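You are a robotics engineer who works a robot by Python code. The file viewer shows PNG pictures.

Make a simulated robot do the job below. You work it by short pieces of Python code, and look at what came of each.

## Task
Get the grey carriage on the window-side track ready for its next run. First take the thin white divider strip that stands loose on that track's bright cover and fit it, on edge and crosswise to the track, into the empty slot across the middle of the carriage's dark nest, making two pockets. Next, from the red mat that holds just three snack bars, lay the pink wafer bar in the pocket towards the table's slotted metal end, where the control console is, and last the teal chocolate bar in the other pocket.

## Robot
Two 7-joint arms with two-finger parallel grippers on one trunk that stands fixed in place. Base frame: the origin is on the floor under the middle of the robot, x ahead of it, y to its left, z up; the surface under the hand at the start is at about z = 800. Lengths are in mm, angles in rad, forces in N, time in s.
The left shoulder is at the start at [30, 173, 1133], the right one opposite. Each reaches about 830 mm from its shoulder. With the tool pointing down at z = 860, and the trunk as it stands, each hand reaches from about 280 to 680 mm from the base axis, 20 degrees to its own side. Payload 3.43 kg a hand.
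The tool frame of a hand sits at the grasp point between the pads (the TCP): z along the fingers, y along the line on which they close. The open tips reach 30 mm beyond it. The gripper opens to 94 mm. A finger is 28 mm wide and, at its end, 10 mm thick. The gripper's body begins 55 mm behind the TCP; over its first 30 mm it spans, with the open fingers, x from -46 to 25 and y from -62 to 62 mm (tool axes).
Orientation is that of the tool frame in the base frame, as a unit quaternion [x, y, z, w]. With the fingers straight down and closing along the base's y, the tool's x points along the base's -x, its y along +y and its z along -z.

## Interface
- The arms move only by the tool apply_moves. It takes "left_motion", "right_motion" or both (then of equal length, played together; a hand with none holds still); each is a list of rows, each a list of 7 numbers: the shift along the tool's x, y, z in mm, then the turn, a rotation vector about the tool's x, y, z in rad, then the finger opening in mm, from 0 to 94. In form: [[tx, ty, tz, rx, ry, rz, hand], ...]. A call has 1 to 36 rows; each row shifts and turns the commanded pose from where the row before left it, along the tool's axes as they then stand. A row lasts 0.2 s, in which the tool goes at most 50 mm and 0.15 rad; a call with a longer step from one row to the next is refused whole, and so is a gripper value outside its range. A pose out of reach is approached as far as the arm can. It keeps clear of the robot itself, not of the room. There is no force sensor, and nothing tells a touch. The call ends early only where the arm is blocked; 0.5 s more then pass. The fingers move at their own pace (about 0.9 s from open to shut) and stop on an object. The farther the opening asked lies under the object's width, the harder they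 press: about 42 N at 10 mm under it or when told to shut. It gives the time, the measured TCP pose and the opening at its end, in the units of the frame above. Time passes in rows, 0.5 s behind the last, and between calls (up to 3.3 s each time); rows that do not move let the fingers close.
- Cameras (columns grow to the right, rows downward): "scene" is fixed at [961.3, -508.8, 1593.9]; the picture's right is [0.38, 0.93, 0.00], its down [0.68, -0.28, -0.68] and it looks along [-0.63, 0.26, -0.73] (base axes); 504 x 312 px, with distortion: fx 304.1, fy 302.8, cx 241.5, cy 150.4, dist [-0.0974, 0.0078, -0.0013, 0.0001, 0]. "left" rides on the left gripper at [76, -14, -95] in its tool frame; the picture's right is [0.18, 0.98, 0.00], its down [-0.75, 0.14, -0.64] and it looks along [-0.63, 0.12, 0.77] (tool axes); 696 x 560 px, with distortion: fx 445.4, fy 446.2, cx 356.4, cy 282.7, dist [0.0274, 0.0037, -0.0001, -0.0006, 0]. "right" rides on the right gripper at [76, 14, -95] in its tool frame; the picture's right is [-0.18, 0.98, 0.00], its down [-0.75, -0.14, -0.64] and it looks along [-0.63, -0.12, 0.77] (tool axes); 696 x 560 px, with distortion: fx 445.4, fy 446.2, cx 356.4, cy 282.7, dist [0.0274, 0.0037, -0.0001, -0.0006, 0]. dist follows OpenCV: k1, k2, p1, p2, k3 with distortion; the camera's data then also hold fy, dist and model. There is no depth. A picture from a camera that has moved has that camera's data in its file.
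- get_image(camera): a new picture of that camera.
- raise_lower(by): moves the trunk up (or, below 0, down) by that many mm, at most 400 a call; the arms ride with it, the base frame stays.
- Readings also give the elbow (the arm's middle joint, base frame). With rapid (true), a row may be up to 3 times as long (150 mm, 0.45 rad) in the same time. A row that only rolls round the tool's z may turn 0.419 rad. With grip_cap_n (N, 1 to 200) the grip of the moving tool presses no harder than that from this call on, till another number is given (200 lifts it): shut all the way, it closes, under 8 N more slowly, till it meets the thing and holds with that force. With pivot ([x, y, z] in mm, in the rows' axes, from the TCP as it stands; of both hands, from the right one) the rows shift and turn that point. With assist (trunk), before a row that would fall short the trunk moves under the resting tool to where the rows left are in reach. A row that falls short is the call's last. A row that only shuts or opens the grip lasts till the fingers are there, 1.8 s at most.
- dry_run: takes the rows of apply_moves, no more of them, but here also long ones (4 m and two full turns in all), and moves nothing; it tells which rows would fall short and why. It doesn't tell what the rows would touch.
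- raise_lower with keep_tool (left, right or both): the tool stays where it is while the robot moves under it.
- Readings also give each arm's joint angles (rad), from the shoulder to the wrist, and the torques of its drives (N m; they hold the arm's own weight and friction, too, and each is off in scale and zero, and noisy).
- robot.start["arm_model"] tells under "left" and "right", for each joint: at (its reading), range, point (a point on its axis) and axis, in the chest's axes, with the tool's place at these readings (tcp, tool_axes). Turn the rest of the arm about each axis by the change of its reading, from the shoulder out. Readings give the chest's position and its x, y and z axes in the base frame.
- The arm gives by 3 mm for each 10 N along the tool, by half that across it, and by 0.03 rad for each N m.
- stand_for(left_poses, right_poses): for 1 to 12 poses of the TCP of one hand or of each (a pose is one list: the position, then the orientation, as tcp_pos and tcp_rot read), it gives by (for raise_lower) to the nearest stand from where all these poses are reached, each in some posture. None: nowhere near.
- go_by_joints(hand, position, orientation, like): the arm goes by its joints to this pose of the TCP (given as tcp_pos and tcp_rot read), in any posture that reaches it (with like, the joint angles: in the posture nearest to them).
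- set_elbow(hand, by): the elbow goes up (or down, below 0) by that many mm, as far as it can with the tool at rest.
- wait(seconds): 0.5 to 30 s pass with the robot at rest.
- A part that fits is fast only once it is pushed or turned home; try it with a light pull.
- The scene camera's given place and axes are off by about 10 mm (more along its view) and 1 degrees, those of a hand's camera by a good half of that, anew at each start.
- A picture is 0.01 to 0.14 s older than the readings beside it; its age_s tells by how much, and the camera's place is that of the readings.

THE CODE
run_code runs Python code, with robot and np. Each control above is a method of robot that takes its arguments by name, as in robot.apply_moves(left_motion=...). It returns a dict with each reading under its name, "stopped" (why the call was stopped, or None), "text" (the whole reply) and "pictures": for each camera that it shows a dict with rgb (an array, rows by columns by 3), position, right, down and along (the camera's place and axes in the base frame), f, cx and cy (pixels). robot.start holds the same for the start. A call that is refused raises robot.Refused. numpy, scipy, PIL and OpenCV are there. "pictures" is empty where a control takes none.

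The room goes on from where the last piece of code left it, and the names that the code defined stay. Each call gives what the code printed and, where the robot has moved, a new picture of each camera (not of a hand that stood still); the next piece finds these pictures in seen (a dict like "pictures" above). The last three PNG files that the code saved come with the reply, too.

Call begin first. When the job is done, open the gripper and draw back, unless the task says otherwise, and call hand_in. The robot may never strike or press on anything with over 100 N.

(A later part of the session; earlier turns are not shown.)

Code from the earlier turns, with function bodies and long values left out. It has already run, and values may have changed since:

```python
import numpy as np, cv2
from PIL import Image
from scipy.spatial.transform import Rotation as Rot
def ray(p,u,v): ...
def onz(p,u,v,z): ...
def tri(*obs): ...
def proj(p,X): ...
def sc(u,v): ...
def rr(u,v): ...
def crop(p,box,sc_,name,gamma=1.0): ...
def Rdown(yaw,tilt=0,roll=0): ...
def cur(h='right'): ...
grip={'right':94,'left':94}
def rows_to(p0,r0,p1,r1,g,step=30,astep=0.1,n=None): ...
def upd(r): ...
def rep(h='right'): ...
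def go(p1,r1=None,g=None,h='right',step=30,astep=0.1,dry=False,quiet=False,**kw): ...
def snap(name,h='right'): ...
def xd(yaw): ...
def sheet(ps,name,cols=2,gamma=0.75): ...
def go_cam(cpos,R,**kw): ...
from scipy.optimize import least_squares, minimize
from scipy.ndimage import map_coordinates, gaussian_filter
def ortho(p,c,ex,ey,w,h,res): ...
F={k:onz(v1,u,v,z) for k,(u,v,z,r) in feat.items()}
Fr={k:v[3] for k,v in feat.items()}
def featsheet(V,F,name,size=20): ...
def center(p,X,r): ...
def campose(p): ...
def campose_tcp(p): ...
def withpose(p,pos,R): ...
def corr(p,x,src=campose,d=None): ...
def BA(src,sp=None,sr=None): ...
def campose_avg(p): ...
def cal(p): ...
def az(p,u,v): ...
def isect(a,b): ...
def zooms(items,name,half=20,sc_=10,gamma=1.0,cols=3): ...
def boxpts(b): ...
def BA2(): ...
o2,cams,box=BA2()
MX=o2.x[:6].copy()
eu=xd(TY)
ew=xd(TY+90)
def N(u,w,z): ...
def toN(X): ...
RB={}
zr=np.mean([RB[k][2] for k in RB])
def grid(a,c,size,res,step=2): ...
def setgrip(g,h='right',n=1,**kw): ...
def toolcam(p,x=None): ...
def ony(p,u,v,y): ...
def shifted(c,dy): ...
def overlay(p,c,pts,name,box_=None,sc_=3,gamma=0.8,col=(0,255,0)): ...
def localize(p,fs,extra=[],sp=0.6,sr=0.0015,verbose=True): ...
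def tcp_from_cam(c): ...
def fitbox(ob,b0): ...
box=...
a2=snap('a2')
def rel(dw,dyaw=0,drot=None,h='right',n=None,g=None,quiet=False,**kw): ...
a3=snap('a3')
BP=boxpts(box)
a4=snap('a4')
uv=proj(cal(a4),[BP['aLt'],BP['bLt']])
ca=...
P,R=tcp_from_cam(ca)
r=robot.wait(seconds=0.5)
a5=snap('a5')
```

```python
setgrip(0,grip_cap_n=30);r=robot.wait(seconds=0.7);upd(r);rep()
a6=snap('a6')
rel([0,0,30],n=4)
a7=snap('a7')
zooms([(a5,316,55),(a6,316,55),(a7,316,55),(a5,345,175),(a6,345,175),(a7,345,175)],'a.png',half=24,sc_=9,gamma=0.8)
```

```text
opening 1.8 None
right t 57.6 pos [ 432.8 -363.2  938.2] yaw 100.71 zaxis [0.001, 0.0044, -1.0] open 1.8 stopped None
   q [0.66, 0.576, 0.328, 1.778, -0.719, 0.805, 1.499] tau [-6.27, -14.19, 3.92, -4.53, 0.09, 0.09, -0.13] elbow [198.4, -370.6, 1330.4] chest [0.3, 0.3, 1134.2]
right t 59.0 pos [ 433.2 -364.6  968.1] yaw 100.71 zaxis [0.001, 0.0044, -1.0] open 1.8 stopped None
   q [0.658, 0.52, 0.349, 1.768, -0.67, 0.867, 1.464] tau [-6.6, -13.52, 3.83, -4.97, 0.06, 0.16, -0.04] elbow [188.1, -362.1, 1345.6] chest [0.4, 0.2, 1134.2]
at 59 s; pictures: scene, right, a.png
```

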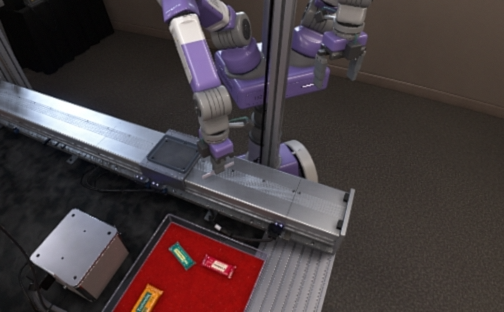

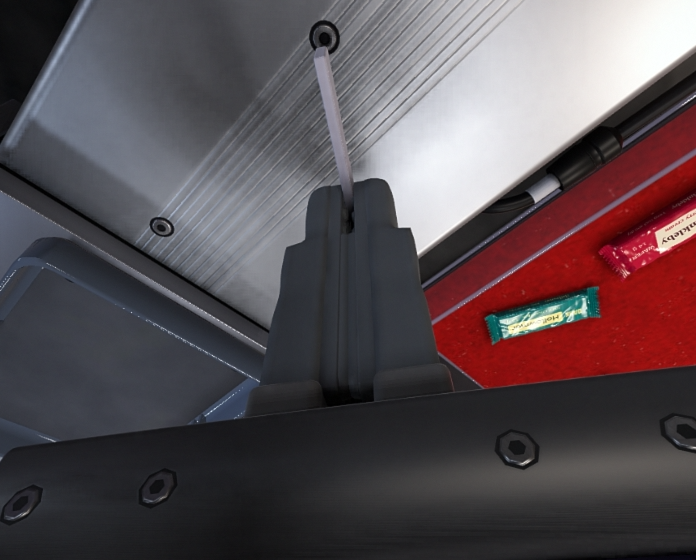

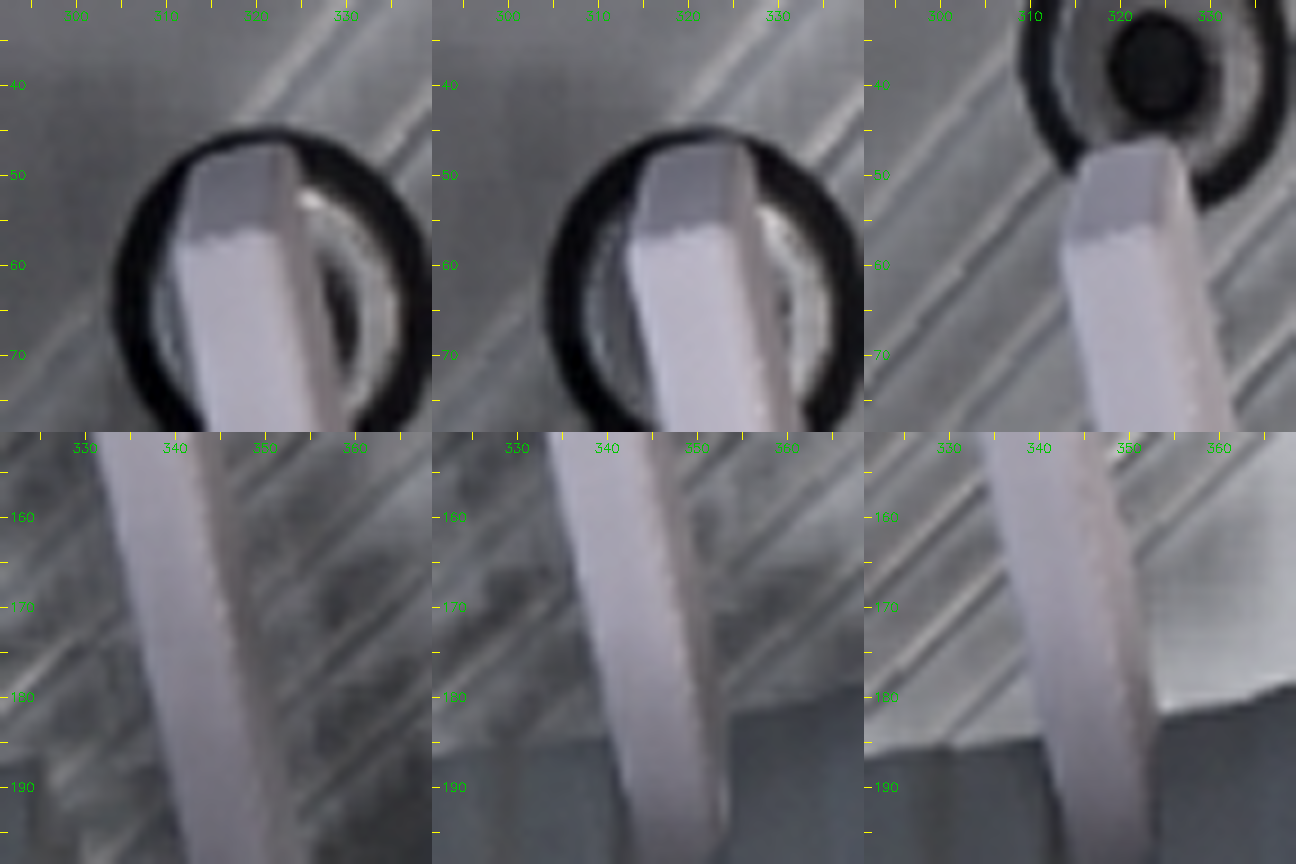

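```python
tc=toolcam(a7)
for uv in [(313.3,57.3),(324.4,55.3)]:print(onz(tc,*uv,21.8))
for uv in [(334.3,151),(341.2,188)]:print(onz(tc,*uv,21.65).round(2).tolist())
Ea=np.array([-51.2,0,31.3]);Eb=np.array([49.6,0,31.8])
rel([0,0,25],n=2)
T=N(5.95,0.8,993)
go(T,Rdown(135.07),step=25,astep=0.1)
T=N(5.95,0.8,975)
go(T,Rdown(135.07),step=8)
r=robot.wait(seconds=0.5);upd(r)
i1=snap('i1')
overlay(i1,cal(i1),[F[k] for k in F]+list(RB.values()),'a.png',(0,0,696,400),2)
```

```text
[49.6 -1.4 21.8]
[49.5  1.3 21.8]
[26.49, -1.23, 21.65]
[15.48, -1.56, 21.65]
right t 59.8 pos [ 434.  -365.5  995.4] yaw 100.71 zaxis [0.001, 0.0044, -1.0] open 1.8 stopped None
   q [0.653, 0.475, 0.365, 1.751, -0.63, 0.925, 1.433] tau [-6.01, -13.42, 3.91, -5.28, 0.15, 0.16, -0.15] elbow [179.8, -359.3, 1356.8] chest [0.4, 0.3, 1134.2]
right t 61.5 pos [ 317.6 -459.7  993. ] yaw 134.72 zaxis [0.0014, -0.0071, -1.0] open 1.8 stopped None
   q [1.086, 0.276, 0.443, 1.941, -0.567, 0.801, 0.49] tau [-3.65, -12.65, 3.27, -4.9, 0.14, 0.18, -0.08] elbow [100.9, -367.1, 1384.1] chest [0.5, 0.3, 1133.9]
right t 62.4 pos [ 316.6 -458.5  974.2] yaw 135.33 zaxis [0.0015, 0.0037, -1.0] open 1.8 stopped None
   q [1.082, 0.316, 0.426, 1.955, -0.593, 0.756, 0.497] tau [-3.94, -13.16, 3.26, -4.44, 0.03, 0.02, -0.13] elbow [104.5, -374.5, 1374.3] chest [0.4, 0.2, 1133.9]
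at 63 s; pictures: scene, right, a.png
```

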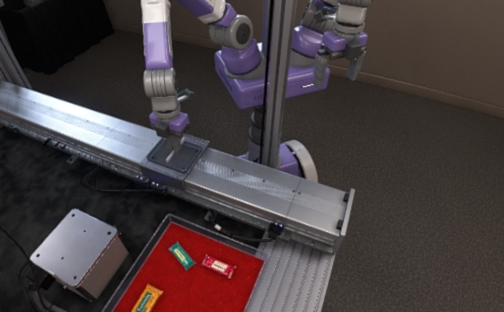

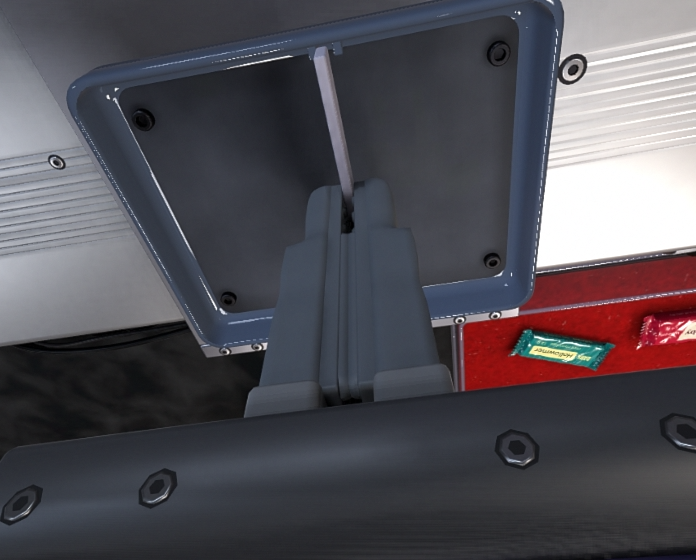

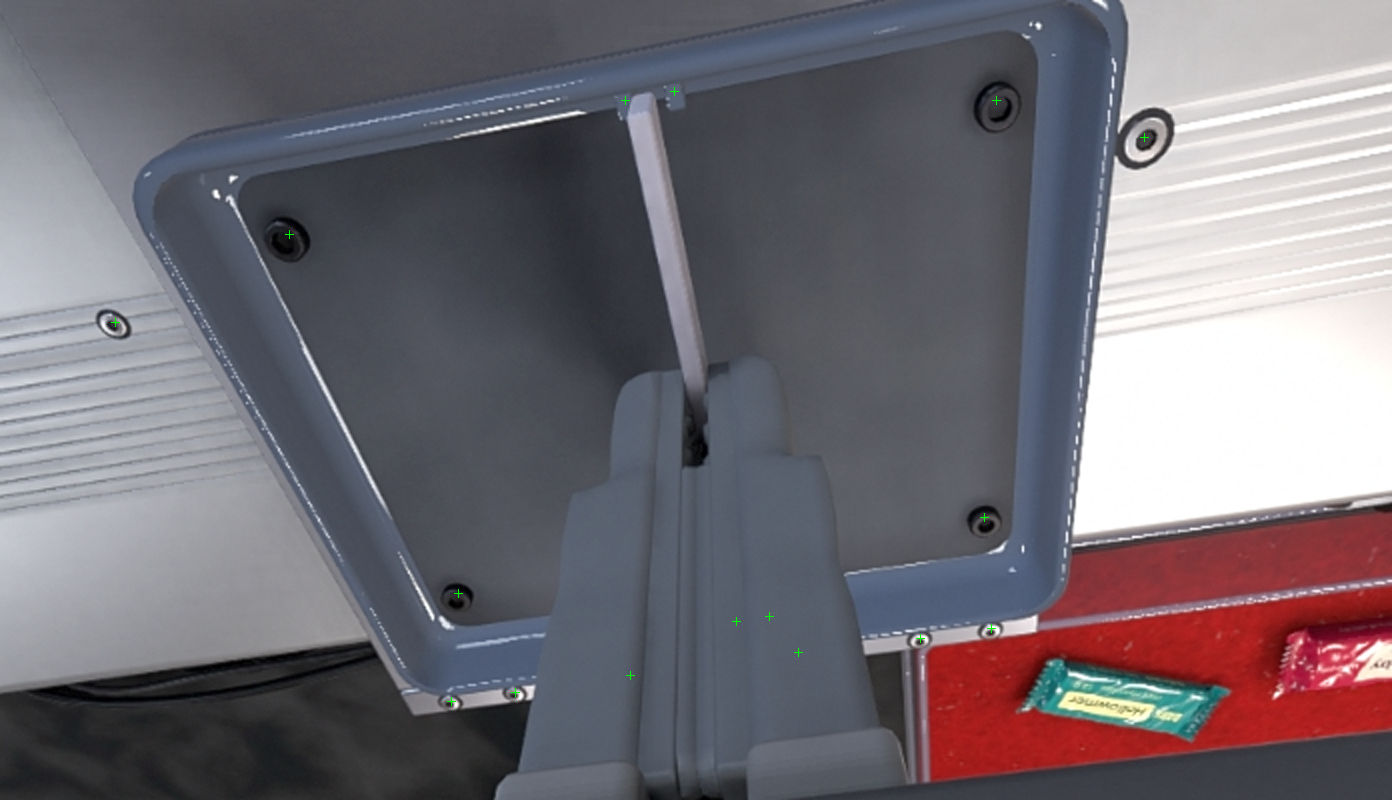

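```python
def status(p,fs=['A','C','F','G','H','I'],extra=[]):
    c=localize(p,fs,extra,sp=0.8,sr=0.002);P,R=tcp_from_cam(c)
    a=toN(P+R.apply(Ea));b=toN(P+R.apply(Eb))
    print('tcp',toN(P).round(2).tolist(),'z',R.as_matrix()[:,2].round(4).tolist())
    print('end a (want 6.0,-50.4)',a.round(2).tolist(),' end b (want 5.9,50.4)',b.round(2).tolist())
    return c,a,b
c,a,b=status(i1)
overlay(i1,c,list(RB.values())+[N(u,w,zr) for u in (3.75,8.15) for w in (47.7,51.5)],'a.png',(285,20,375,90),12,0.6)
zooms([(i1,*proj(c,F[k])[0]) for k in ['A','C','F','G','H','I']],'b.png',half=18,sc_=8)
print(proj(c,[F[k] for k in ['A','C','F','G','H','I']]))
```

```text
skip G 12.700127391116771
loc d [-0.88, 0.37, 0.46] [1.2, -1.3, -4.0] res [-0.7, 0.2, -1.0, -1.4, 10.4, -0.4, -3.8, 0.1, 5.4, 1.5]
tcp [5.68, 3.41, 974.39] z [0.0033, 0.0047, -1.0]
end a (want 6.0,-50.4) [5.99, -47.76, 943.04]  end b (want 5.9,50.4) [5.73, 53.04, 942.64]
[[572.   69.3]
 [ 60.6 163.7]
 [227.5 351.1]
 [259.6 346.6]
 [460.9 318.8]
 [496.3 313.9]]
at 63 s; pictures: a.png, b.png
```

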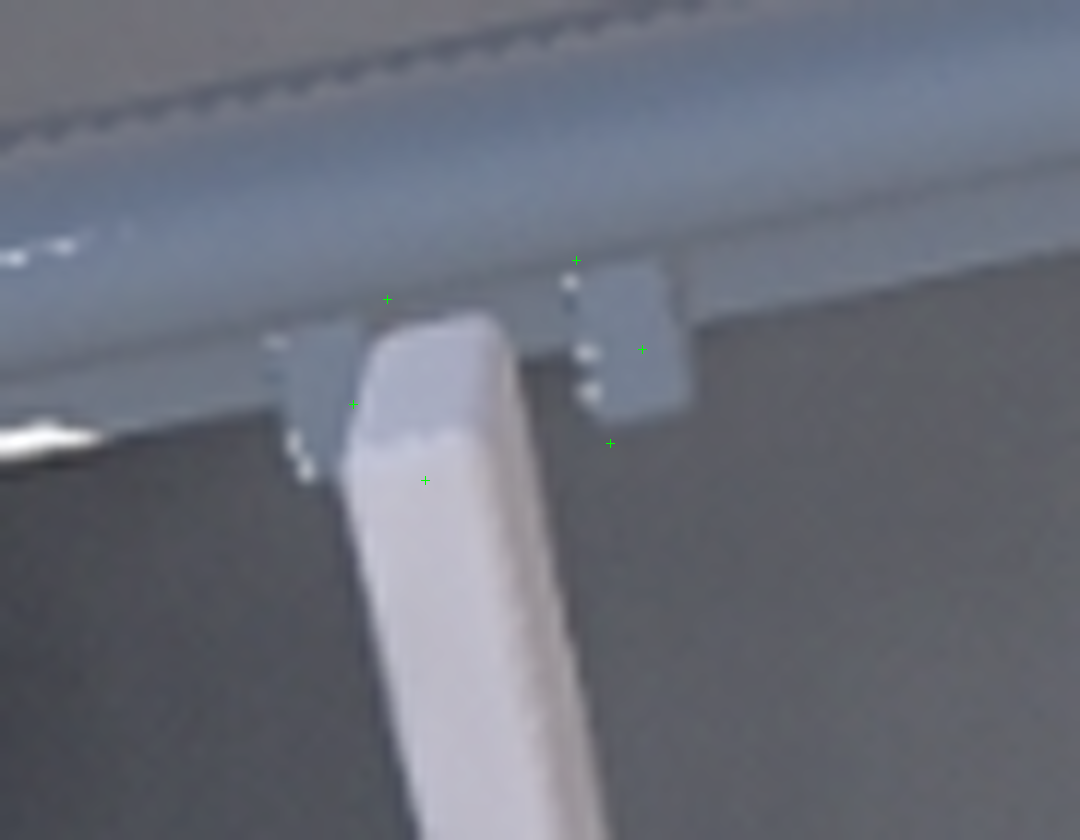

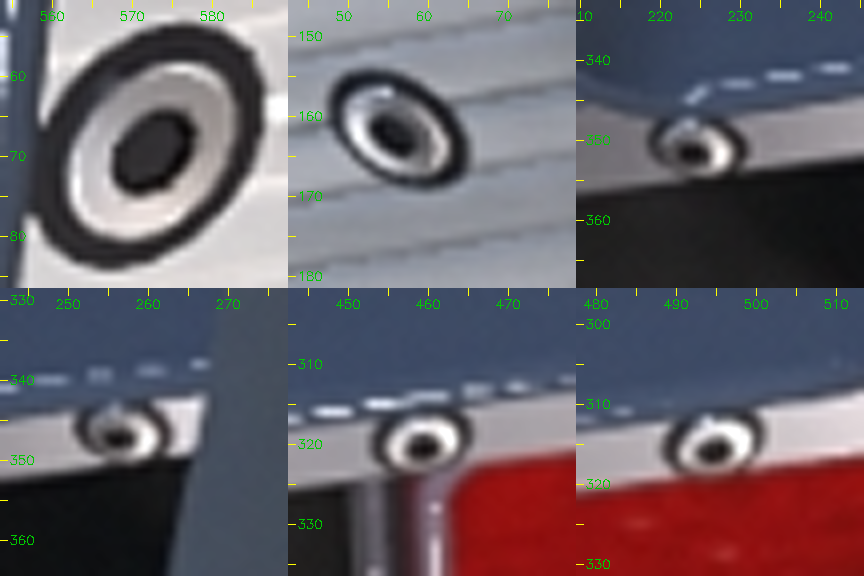

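```python
def center(p,X,r,sr=2.0):
    g=p['rgb'].astype(float).mean(2)
    rs=np.linspace(0.3,r,int(r/0.2));th=np.linspace(0,2*np.pi,48,endpoint=False)
    off=np.stack([np.outer(rs,np.cos(th)),np.outer(rs,np.sin(th)),np.zeros((len(rs),48))],-1)
    uv0=proj(p,(X+off).reshape(-1,3));u0=proj(p,[X,X+[1,0,0],X+[0,1,0]]);J=np.stack([u0[1]-u0[0],u0[2]-u0[0]],1)
    def cost(d):
        uv=uv0+J@np.array(d)
        v=map_coordinates(g,[uv[:,1],uv[:,0]],order=1,mode='nearest').reshape(len(rs),48)
        m=(v.mean(1)*rs).sum()/rs.sum()
        return (v.var(1)*rs).sum()/((((v-m)**2).mean(1)*rs).sum()+1e-6)
    gs=np.arange(-sr,sr+.01,0.25);best=min(((cost((a,b)),a,b) for a in gs for b in gs))
    d0=np.array(best[1:])
    o=minimize(cost,d0,method='Nelder-Mead',options=dict(initial_simplex=[d0,d0+[.15,0],d0+[0,.15]],xatol=0.005,fatol=1e-5))
    return X+[*o.x,0],(np.linalg.norm(o.x) if o.fun<0.75 else 9)
Fr.update({'A':4.6,'B':4.6,'L':4.6,'C':3.2,'F':2.8,'G':2.8,'H':2.8,'I':2.8})
for k in ['A','C','F','G','H','I']:
    X,d=center(cal(i1),F[k],Fr[k]);print(k,proj(cal(i1),X),round(d,2))
c,a,b=status(i1)
c,a,b=status(i1,extra=[(RB['Fp'],(337.3,47.8))])
overlay(i1,c,list(RB.values())+[N(u,w,zr) for u in (3.75,8.15) for w in (47.7,51.5)],'a.png',(285,20,375,90),12,0.6)
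```

```text
A [[572.3  69.4]] 0.48
C [[ 56.2 162. ]] 0.82
F [[224.4 351.3]] 1.0
G [[256.9 347. ]] 0.98
H [[459.4 320.2]] 1.04
I [[494.9 315.5]] 1.09
loc d [0.06, 0.33, -0.72] [-0.4, 0.5, 0.2] res [-0.2, 0.3, 0.1, -0.3, 0.1, 0.4, -0.3, 0.3, 0.1, -0.3, 0.3, -0.5]
tcp [6.4, 2.67, 973.23] z [0.0015, 0.0031, -1.0]
end a (want 6.0,-50.4) [6.86, -48.49, 941.87]  end b (want 5.9,50.4) [6.17, 52.31, 941.48]
loc d [-0.31, 0.2, -0.71] [0.1, -0.7, 1.1] res [0.1, 1.2, 0.3, -0.3, 0.3, 0.5, -0.1, 0.3, 0.1, -0.4, 0.3, -0.6, -1.5, -1.2]
tcp [6.24, 2.78, 973.26] z [0.0027, 0.0036, -1.0]
end a (want 6.0,-50.4) [6.78, -48.4, 941.93]  end b (want 5.9,50.4) [6.0, 52.4, 941.49]
at 63 s; pictures: a.png
```

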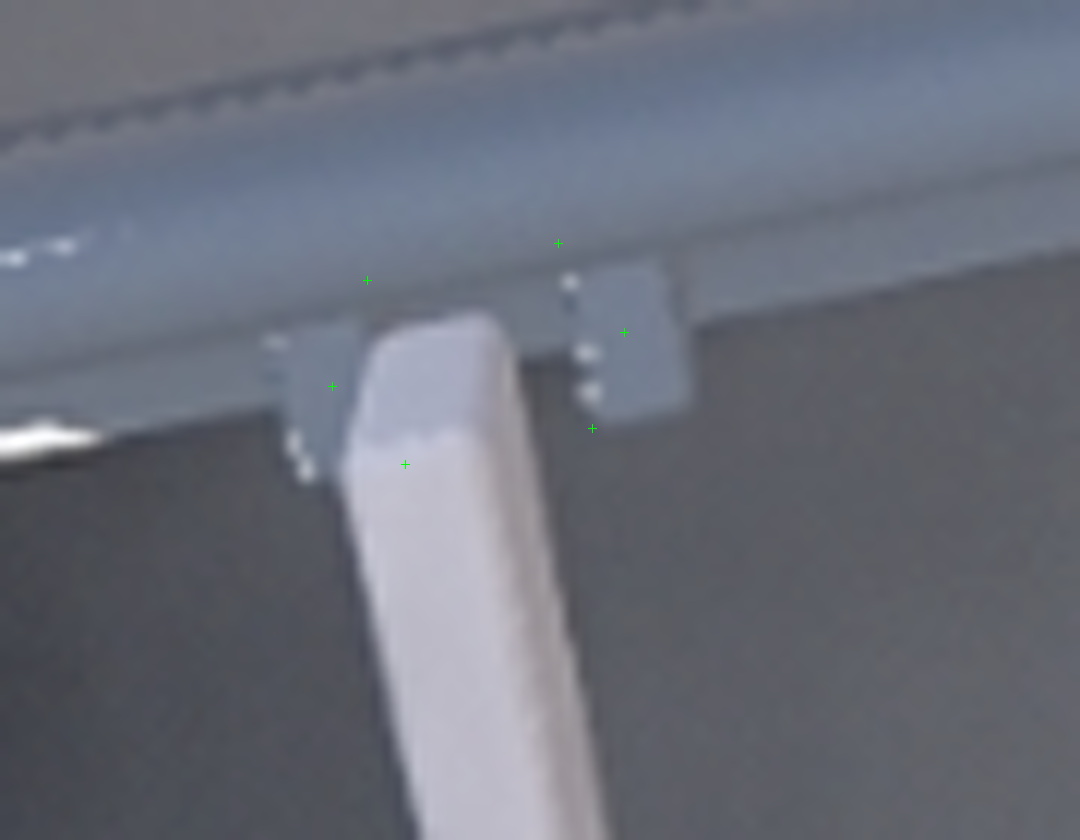

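```python
def correct(a,b,dz,gain=1.0,ygain=1.0,n=3):
    du=5.95-(a[0]+b[0])/2;dw=-(a[1]+b[1])/2
    dy=np.degrees(((b[0]-a[0])+0.12)/100.8)
    print('corr',round(du,2),round(dw,2),round(dy,2))
    rel(gain*(du*eu+dw*ew)+[0,0,dz],dyaw=ygain*dy,n=n)
    r=robot.wait(seconds=0.5);upd(r)
correct(a,b,-4)
i2=snap('i2');c,a,b=status(i2)
def slotview(p,c,name='a.png'):overlay(p,c,list(RB.values())+[N(u,w,zr) for u in (3.75,8.15) for w in (47.7,51.5)],name,(285,20,375,90),10,0.6)
slotview(i2,c)
```

```text
corr -0.44 -2.0 -0.37
right t 63.8 pos [ 315.8 -460.6  970.7] yaw 134.72 zaxis [0.0008, 0.0018, -1.0] open 1.8 stopped None
   q [1.08, 0.323, 0.417, 1.955, -0.599, 0.747, 0.508] tau [-3.51, -12.34, 3.54, -4.76, 0.15, 0.14, -0.16] elbow [105.9, -381.0, 1372.7] chest [0.3, 0.3, 1133.9]
loc d [0.03, 0.62, -1.02] [0.7, 0.5, -1.2] res [0.2, 0.6, 0.4, -0.1, 0.4, 0.2, -9.8, 0.3, 0.3, -0.7, 0.5, -0.8]
tcp [4.71, 2.09, 969.03] z [0.0022, 0.0032, -1.0]
end a (want 6.0,-50.4) [4.72, -49.08, 937.69]  end b (want 5.9,50.4) [4.94, 51.72, 937.27]
at 64 s; pictures: scene, right, a.png
```

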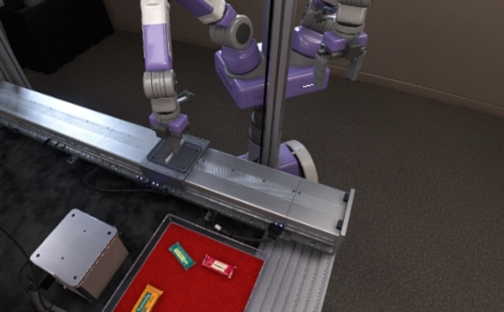

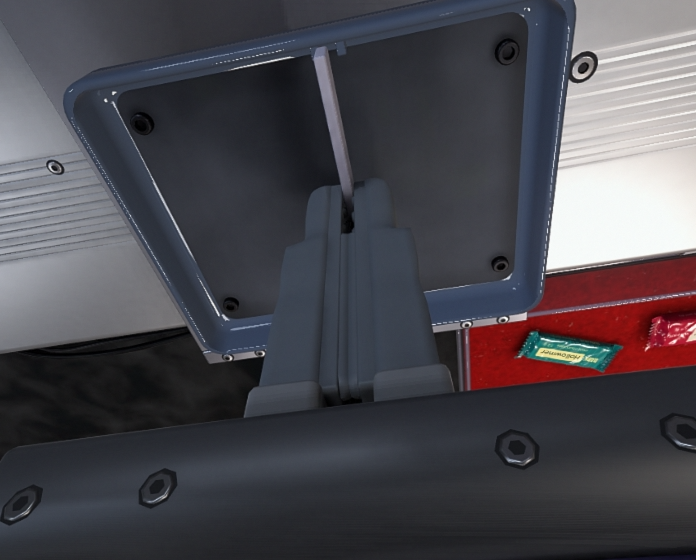

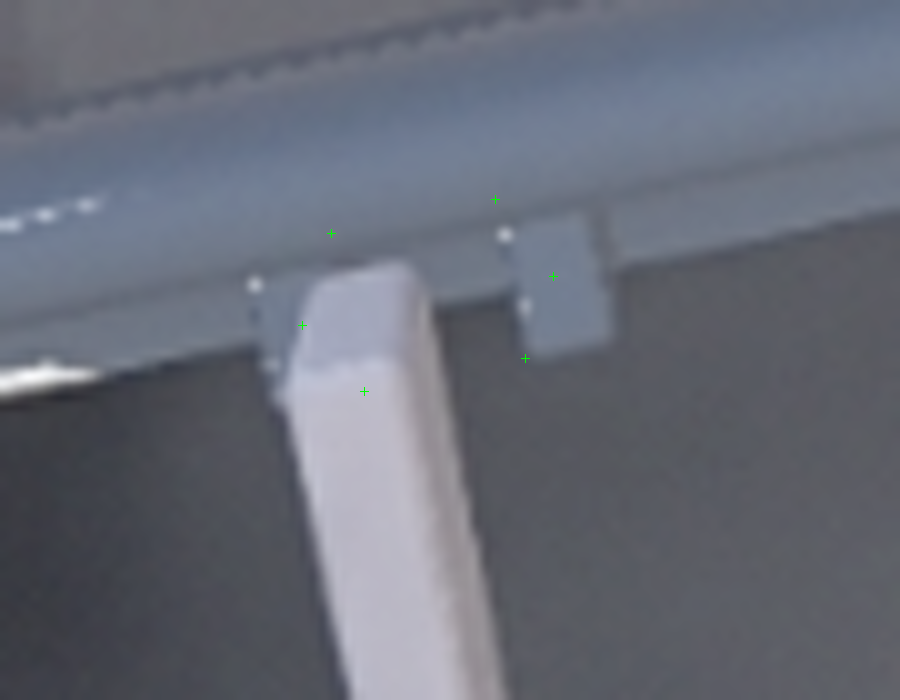

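```python
FS=['A','C','F','H','I']
correct(a,b,-1.5,ygain=0)
i3=snap('i3');c,a,b=status(i3,FS);slotview(i3,c)
```

```text
corr 1.12 -1.32 0.19
right t 65.2 pos [ 318.8 -459.7  968.4] yaw 135.08 zaxis [0.0034, 0.0029, -1.0] open 1.8 stopped None
   q [1.073, 0.33, 0.415, 1.948, -0.602, 0.749, 0.513] tau [-4.06, -12.43, 3.28, -4.81, 0.02, 0.16, -0.11] elbow [106.1, -380.8, 1369.7] chest [0.3, 0.3, 1133.9]
loc d [-0.23, 0.12, -0.01] [0.8, 0.7, -2.3] res [0.3, 0.7, 0.3, 0.6, -10.2, -0.6, 0.5, -0.5, 0.6, -0.6]
tcp [6.47, 0.54, 967.87] z [0.0026, 0.0022, -1.0]
end a (want 6.0,-50.4) [6.44, -50.67, 936.59]  end b (want 5.9,50.4) [6.71, 50.13, 936.06]
at 66 s; pictures: scene, a.png
```

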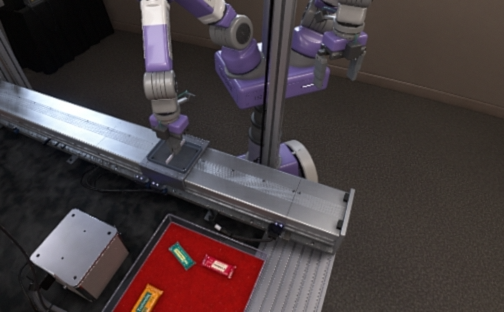

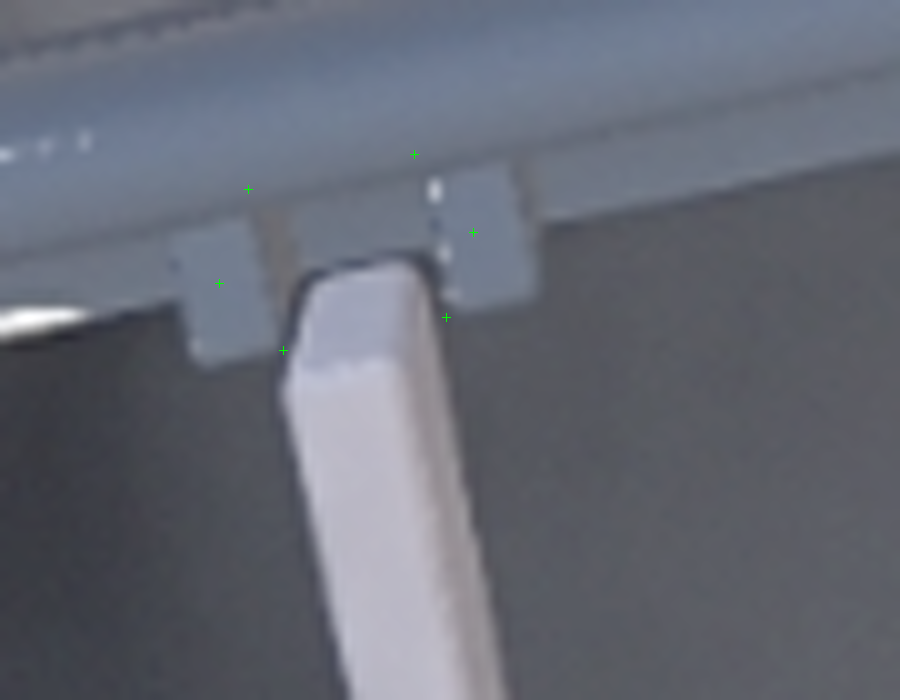

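```python
def localize(p,fs,extra=[],sp=0.6,sr=0.0015,verbose=True):
    c=cal(p);ob=[]
    for f in fs:
        X2,dd=center(c,F[f],Fr[f],3.0)
        if dd>4: print('skip',f);continue
        ob.append((f,F[f],proj(c,X2)[0],0.7 if f[0]=='n' else 0.3))
    ob+=[('x',X,np.array(uv),0.5) for X,uv in extra]
    while True:
        def res(d):
            c=corr(p,MX,campose_avg,d)
            return np.concatenate([(proj(c,X)[0]-uv)/sg for f,X,uv,sg in ob]+[d[:3]/sp,d[3:]/sr])
        o=least_squares(res,np.zeros(6),loss='soft_l1',f_scale=1,x_scale='jac')
        e=np.linalg.norm(o.fun[:-6].reshape(-1,2),axis=1)
        if len(e) and e.max()>4: print('drop',ob[e.argmax()][0]);ob.pop(e.argmax())
        else:break
    if verbose: print('loc d',o.x[:3].round(2).tolist(),(o.x[3:]*1000).round(1).tolist(),'res',e.round(1).tolist())
    return corr(p,MX,campose_avg,o.x)
c,a,b=status(i3,FS)
correct(a,b,-3,gain=0.5,ygain=0)
i4=snap('i4');c,a,b=status(i4,FS);slotview(i4,c)
```

```text
drop F
loc d [-0.09, 0.15, -0.03] [0.5, 1.3, -2.0] res [0.6, 0.3, 0.3, 0.4]
tcp [6.56, 0.48, 967.85] z [0.002, 0.0019, -1.0]
end a (want 6.0,-50.4) [6.51, -50.72, 936.55]  end b (want 5.9,50.4) [6.77, 50.08, 936.05]
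corr -0.69 0.32 0.21
right t 66.6 pos [ 318.  -458.9  964.8] yaw 135.08 zaxis [0.0034, 0.0029, -1.0] open 1.8 stopped None
   q [1.07, 0.339, 0.412, 1.951, -0.609, 0.74, 0.52] tau [-3.39, -12.48, 3.35, -4.78, 0.05, 0.04, -0.14] elbow [106.5, -379.5, 1371.9] chest [0.3, 0.3, 1133.9]
drop F
loc d [-0.12, 0.4, -0.48] [0.8, 1.7, -1.9] res [0.7, 0.4, 0.6, 0.4]
tcp [6.94, 0.57, 964.4] z [0.0016, 0.004, -1.0]
end a (want 6.0,-50.4) [6.95, -50.58, 933.01]  end b (want 5.9,50.4) [7.17, 50.22, 932.69]
at 67 s; pictures: scene, right, a.png
```

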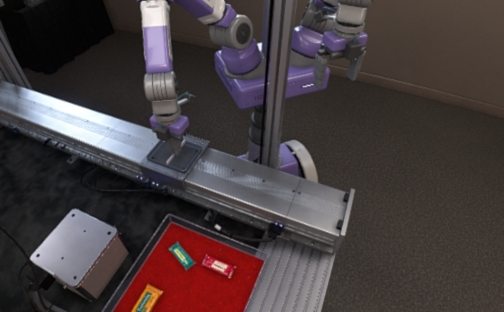

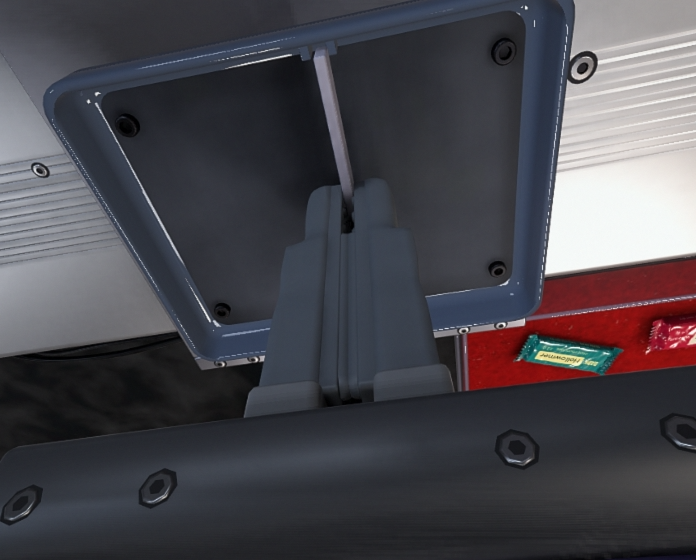

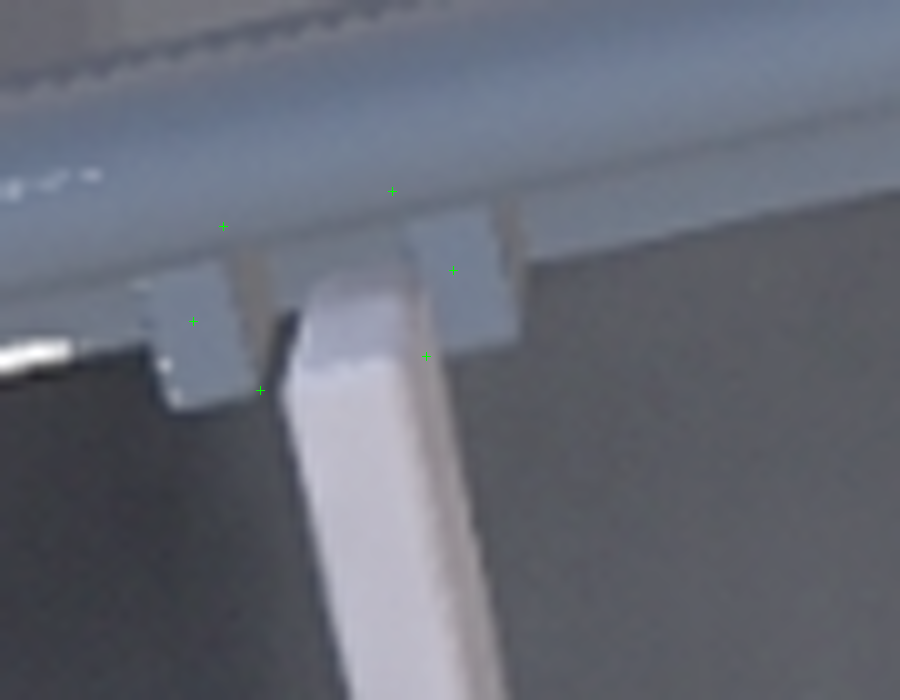

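```python
correct(a,b,0,gain=0.8,ygain=0)
i5=snap('i5');c,a,b=status(i5,FS);slotview(i5,c)
```

```text
corr -1.11 0.18 0.19
right t 68.0 pos [ 317.5 -458.9  965.4] yaw 135.08 zaxis [0.0045, 0.0003, -1.0] open 1.8 stopped None
   q [1.072, 0.335, 0.412, 1.955, -0.609, 0.738, 0.52] tau [-3.4, -13.14, 3.21, -4.43, 0.13, 0.05, -0.17] elbow [108.0, -382.1, 1368.9] chest [0.3, 0.3, 1133.9]
drop F
loc d [-0.04, -0.27, -0.58] [0.4, 1.6, -2.9] res [0.8, 0.3, 0.6, 0.5]
tcp [6.64, 1.55, 964.47] z [0.001, 0.0024, -1.0]
end a (want 6.0,-50.4) [6.58, -49.62, 933.12]  end b (want 5.9,50.4) [6.84, 51.18, 932.72]
at 69 s; pictures: scene, a.png
```

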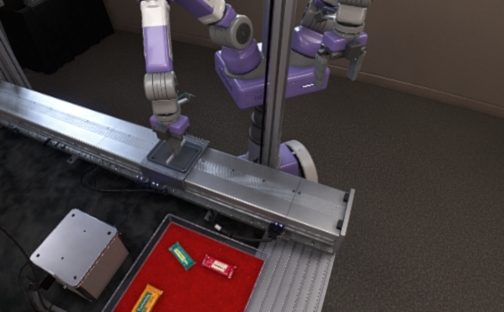

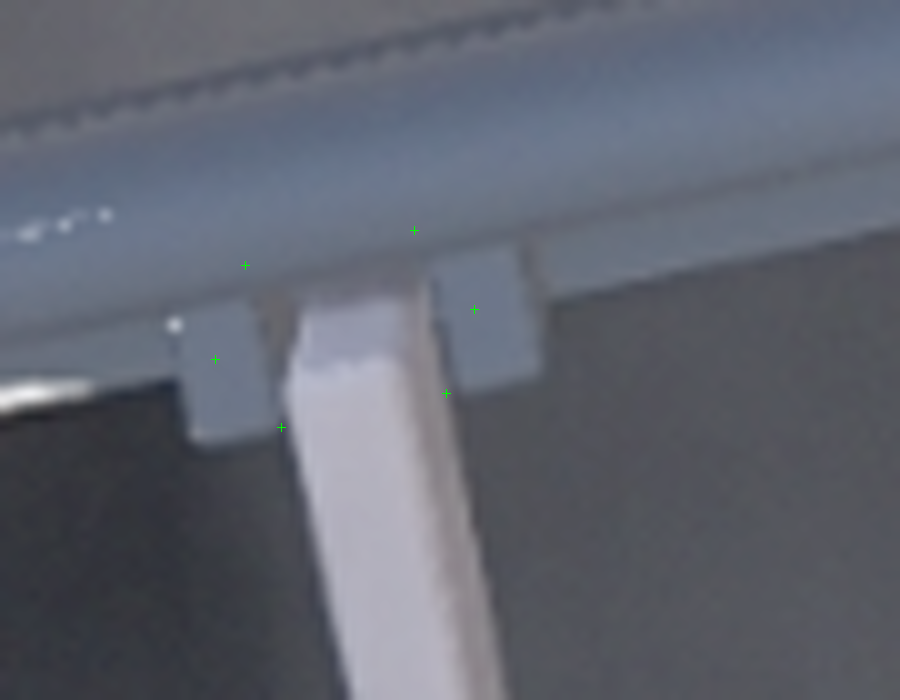

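```python
rel(-0.45*eu-0.8*ew+[0,0,-0.3],n=2);r=robot.wait(seconds=0.5);upd(r)
i6=snap('i6');c,a,b=status(i6,FS);slotview(i6,c)
```

```text
right t 69.2 pos [ 317.  -460.1  965.5] yaw 135.08 zaxis [0.0034, 0.0029, -1.0] open 1.8 stopped None
   q [1.072, 0.339, 0.41, 1.948, -0.607, 0.74, 0.517] tau [-4.32, -12.55, 3.28, -4.8, 0.08, 0.16, -0.08] elbow [108.0, -382.1, 1368.9] chest [0.3, 0.3, 1133.9]
drop F
loc d [0.97, 0.21, -0.34] [0.7, 1.2, -1.4] res [1.3, 0.4, 0.6, 0.7]
tcp [5.96, 0.22, 964.45] z [0.0024, 0.0038, -1.0]
end a (want 6.0,-50.4) [6.01, -50.94, 933.1]  end b (want 5.9,50.4) [6.18, 49.86, 932.7]
at 70 s; pictures: scene, a.png
```

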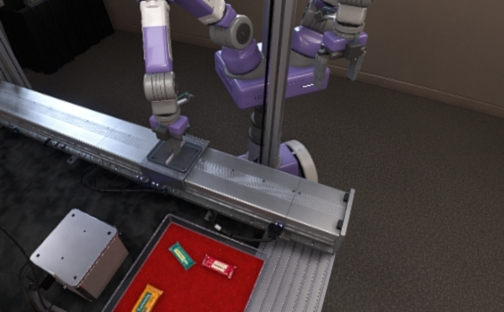

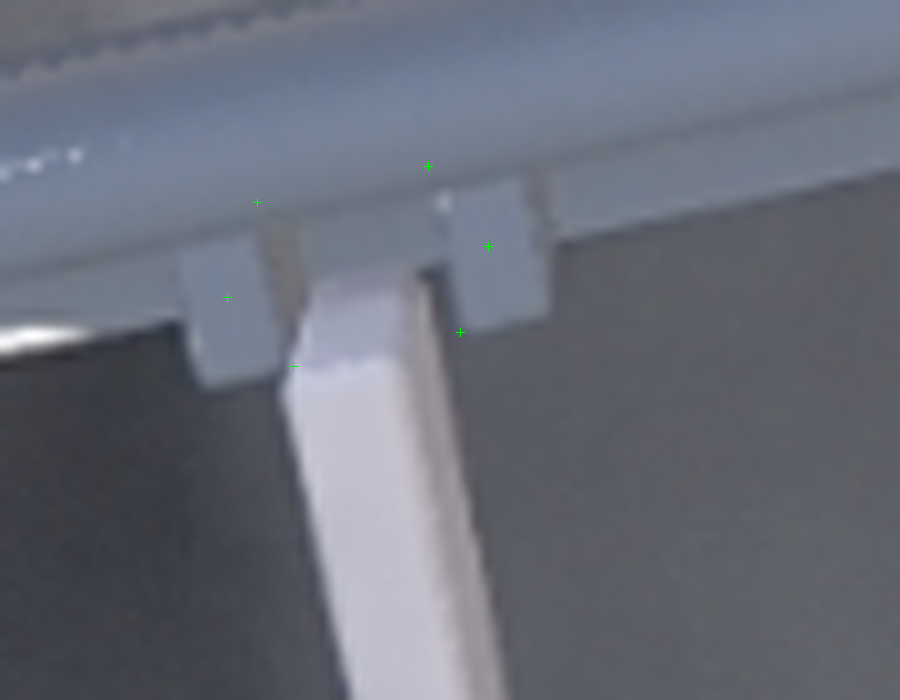

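```python
rel(-0.15*eu+0.25*ew+[0,0,-3.5],n=4);r=robot.wait(seconds=0.5);upd(r)
i7=snap('i7');c,a,b=status(i7,FS);slotview(i7,c)
```

```text
right t 70.8 pos [ 317.1 -459.6  961.6] yaw 135.08 zaxis [0.0045, 0.0003, -1.0] open 1.8 stopped None
   q [1.11, 0.351, 0.452, 1.951, -0.637, 0.738, 0.538] tau [-3.51, -13.2, 3.17, -4.4, 0.08, 0.18, -0.1] elbow [105.0, -386.5, 1366.5] chest [0.4, 0.5, 1133.8]
drop F
loc d [0.33, -0.39, -0.73] [0.2, 1.6, -1.3] res [1.0, 0.3, 0.8, 0.5]
tcp [5.45, 0.69, 960.54] z [0.0007, 0.0028, -1.0]
end a (want 6.0,-50.4) [5.45, -50.47, 929.16]  end b (want 5.9,50.4) [5.61, 50.34, 928.81]
at 71 s; pictures: scene, right, a.png
```

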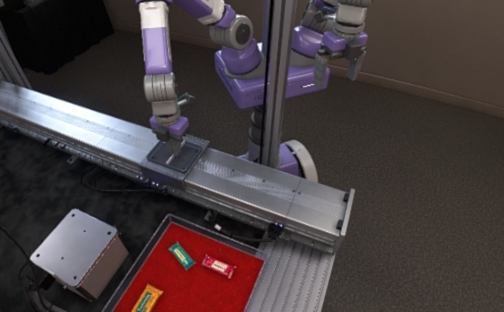

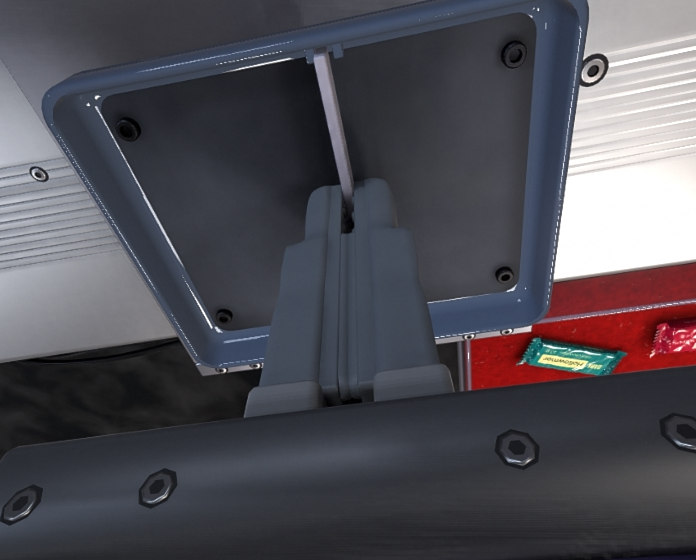

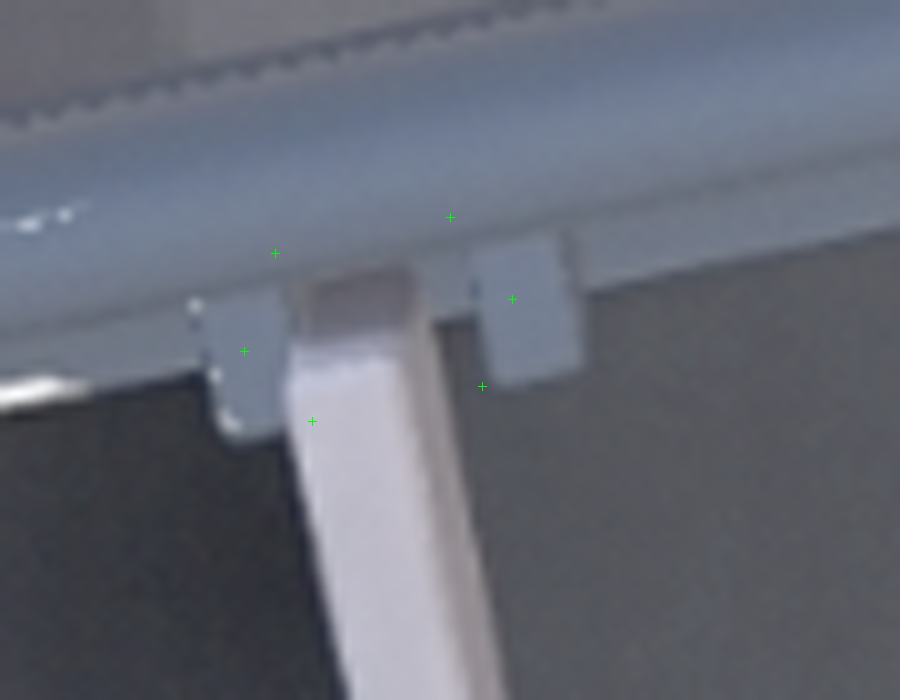

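```python
rel(0.3*eu+[0,0,-4],n=4);r=robot.wait(seconds=0.5);upd(r)
i8=snap('i8');c,a,b=status(i8,FS);slotview(i8,c)
# floor height: inner floor edge seen from two sides
def edge_w(c,p,u,ws,z):
    P=np.array([N(u,w,z) for w in ws]);uv=proj(c,P)
    im=p['rgb'].astype(float);v=map_coordinates(im[...,2]-im[...,0],[uv[:,1],uv[:,0]],order=1)
    return v
rows=[]
for k in ['v2','t25','y90','y45','y180','y225']:
    rows.append(grid((255*(ortho(cams[k],N(-10,-47,922),eu,-ew,20,20,20/230)/255.)**0.6).astype(np.uint8),(-10,-47),20,20/230))
rows2=[]
for k in ['v2','t25','y90','y45','y180','y225']:
    rows2.append(grid((255*(ortho(cams[k],N(-10,47,922),eu,-ew,20,20,20/230)/255.)**0.6).astype(np.uint8),(-10,47),20,20/230))
Image.fromarray(np.vstack([np.hstack(rows2),np.hstack(rows)])).save('b.png')
for k in ['v2','t25','y90','y45','y180','y225']:print(k,toN(cams[k]['position']))
```

```text
right t 72.4 pos [ 316.7 -461.   958.2] yaw 135.08 zaxis [0.0034, 0.0029, -1.0] open 1.8 stopped None
   q [1.107, 0.358, 0.445, 1.955, -0.646, 0.731, 0.545] tau [-3.23, -12.8, 3.37, -4.68, 0.09, 0.13, -0.12] elbow [108.8, -385.7, 1365.1] chest [0.3, 0.3, 1133.8]
drop F
loc d [-0.11, 0.23, -0.53] [-0.2, 0.6, -1.0] res [0.8, 0.5, 0.6, 1.3]
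tcp [5.36, 1.16, 957.1] z [0.0019, 0.0035, -1.0]
end a (want 6.0,-50.4) [5.4, -50.01, 925.74]  end b (want 5.9,50.4) [5.57, 50.79, 925.35]
v2 [  31.9   90.3 1102.3]
t25 [  -6.     2.  1148.9]
y90 [  80.4   64.2 1134.4]
y45 [ 103.8  -16.4 1132.3]
y180 [ -71.4   80.1 1133. ]
y225 [-113.7    7.6 1134.2]
at 73 s; pictures: scene, right, a.png, b.png
```

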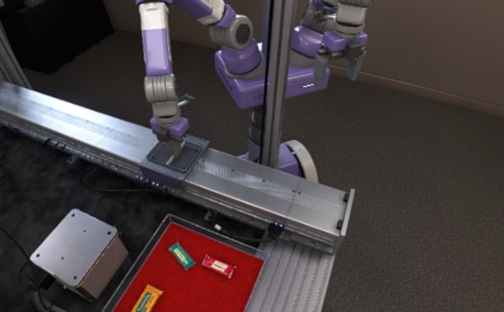

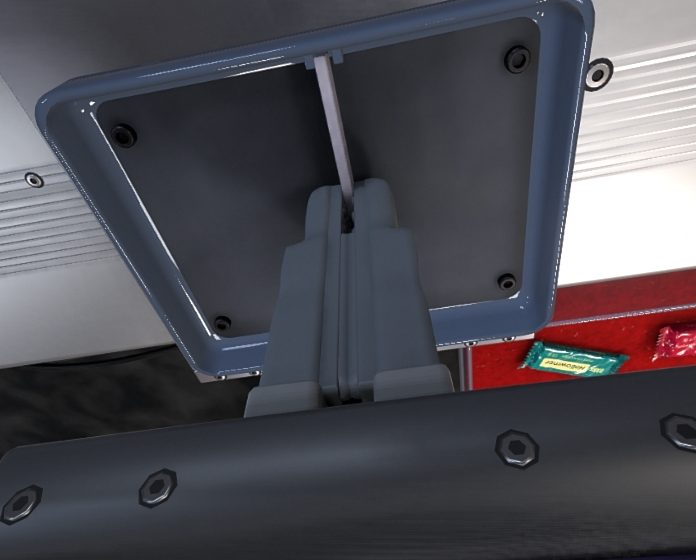

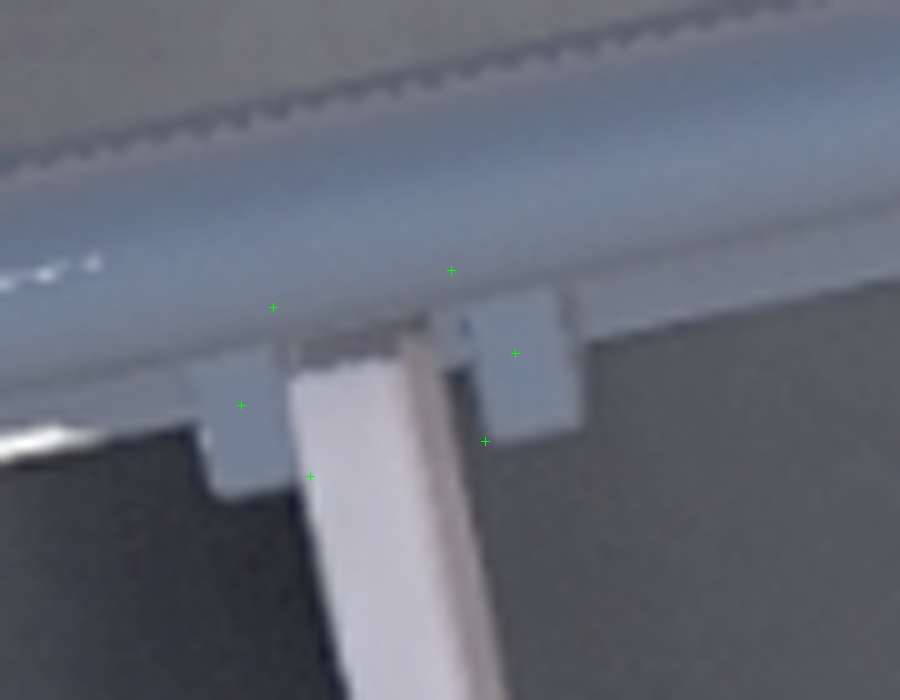

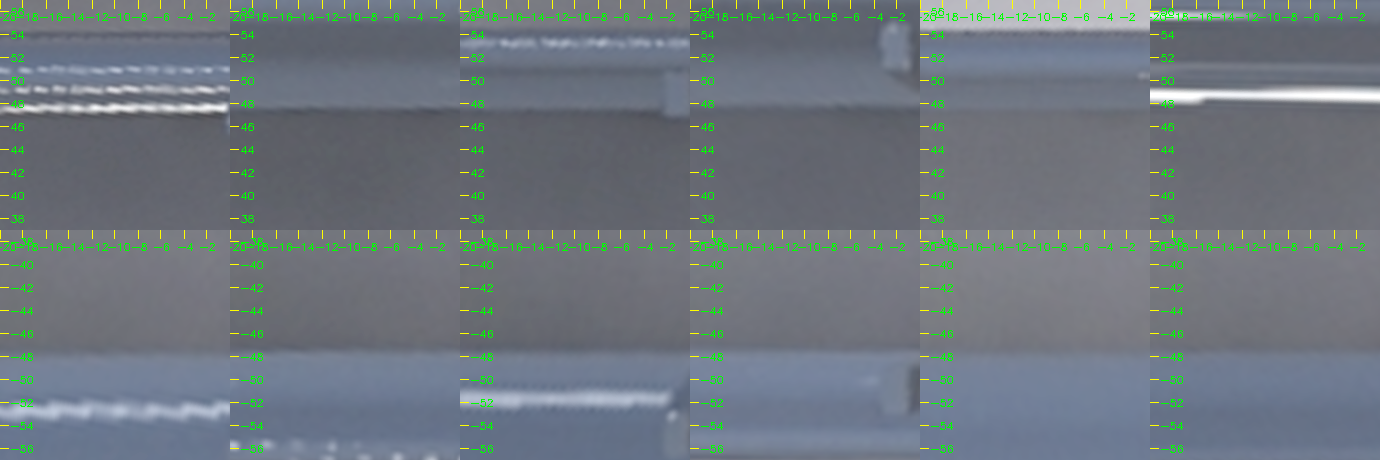

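```python
rel(0.35*eu-0.2*ew+[0,0,-4.0],n=4);r=robot.wait(seconds=0.5);upd(r)
i9=snap('i9');c,a,b=status(i9,FS);slotview(i9,c)
```

```text
right t 74.0 pos [ 315.9 -459.1  955.5] yaw 134.82 zaxis [-0.0018, 0.0008, -1.0] open 1.8 stopped None
   q [1.1, 0.367, 0.442, 1.948, -0.651, 0.735, 0.55] tau [-3.93, -10.21, 3.1, -4.08, 0.11, -0.25, -0.15] elbow [111.3, -387.2, 1360.7] chest [-1.1, -0.5, 1132.5]
drop F
loc d [0.88, -0.23, -0.25] [-0.4, 1.1, 0.9] res [0.5, 0.2, 0.1, 1.1]
tcp [5.73, 0.8, 955.13] z [-0.0032, 0.0023, -1.0]
end a (want 6.0,-50.4) [5.6, -50.28, 923.63]  end b (want 5.9,50.4) [5.82, 50.52, 923.52]
at 75 s; pictures: scene, a.png
```

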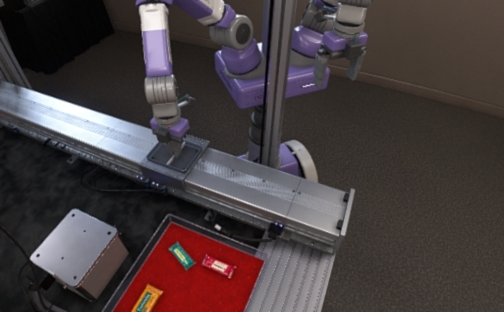

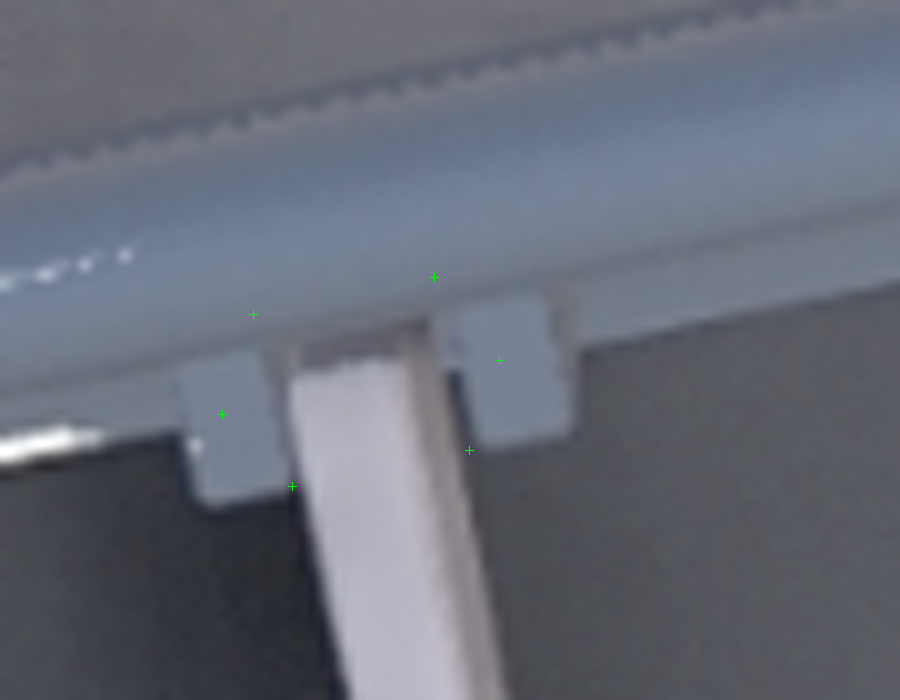

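```python
rel([0,0,-2.0],n=3);r=robot.wait(seconds=0.5);upd(r);rep()
i10=snap('i10');c,a,b=status(i10,FS);slotview(i10,c)
```

```text
right t 75.4 pos [ 316.1 -459.1  955.5] yaw 134.82 zaxis [-0.0018, 0.0008, -1.0] open 1.8 stopped None
   q [1.1, 0.368, 0.442, 1.946, -0.651, 0.735, 0.548] tau [-2.99, -9.39, 2.67, -2.45, 0.12, -0.25, -0.08] elbow [111.3, -387.2, 1360.7] chest [-1.1, -0.4, 1132.5]
right t 75.9 pos [ 316.1 -459.1  955.5] yaw 134.82 zaxis [-0.0018, 0.0008, -1.0] open 1.8 stopped None
   q [1.1, 0.368, 0.442, 1.948, -0.651, 0.735, 0.548] tau [-2.78, -8.96, 2.65, -2.59, 0.15, -0.18, -0.15] elbow [111.3, -387.2, 1360.7] chest [-1.1, -0.5, 1132.5]
drop F
loc d [0.89, -0.25, -0.33] [-0.4, 0.9, 0.9] res [0.4, 0.2, 0.2, 1.0]
tcp [5.86, 0.71, 955.07] z [-0.0027, 0.0022, -1.0]
end a (want 6.0,-50.4) [5.74, -50.38, 923.6]  end b (want 5.9,50.4) [5.95, 50.42, 923.45]
at 76 s; pictures: scene, a.png
```

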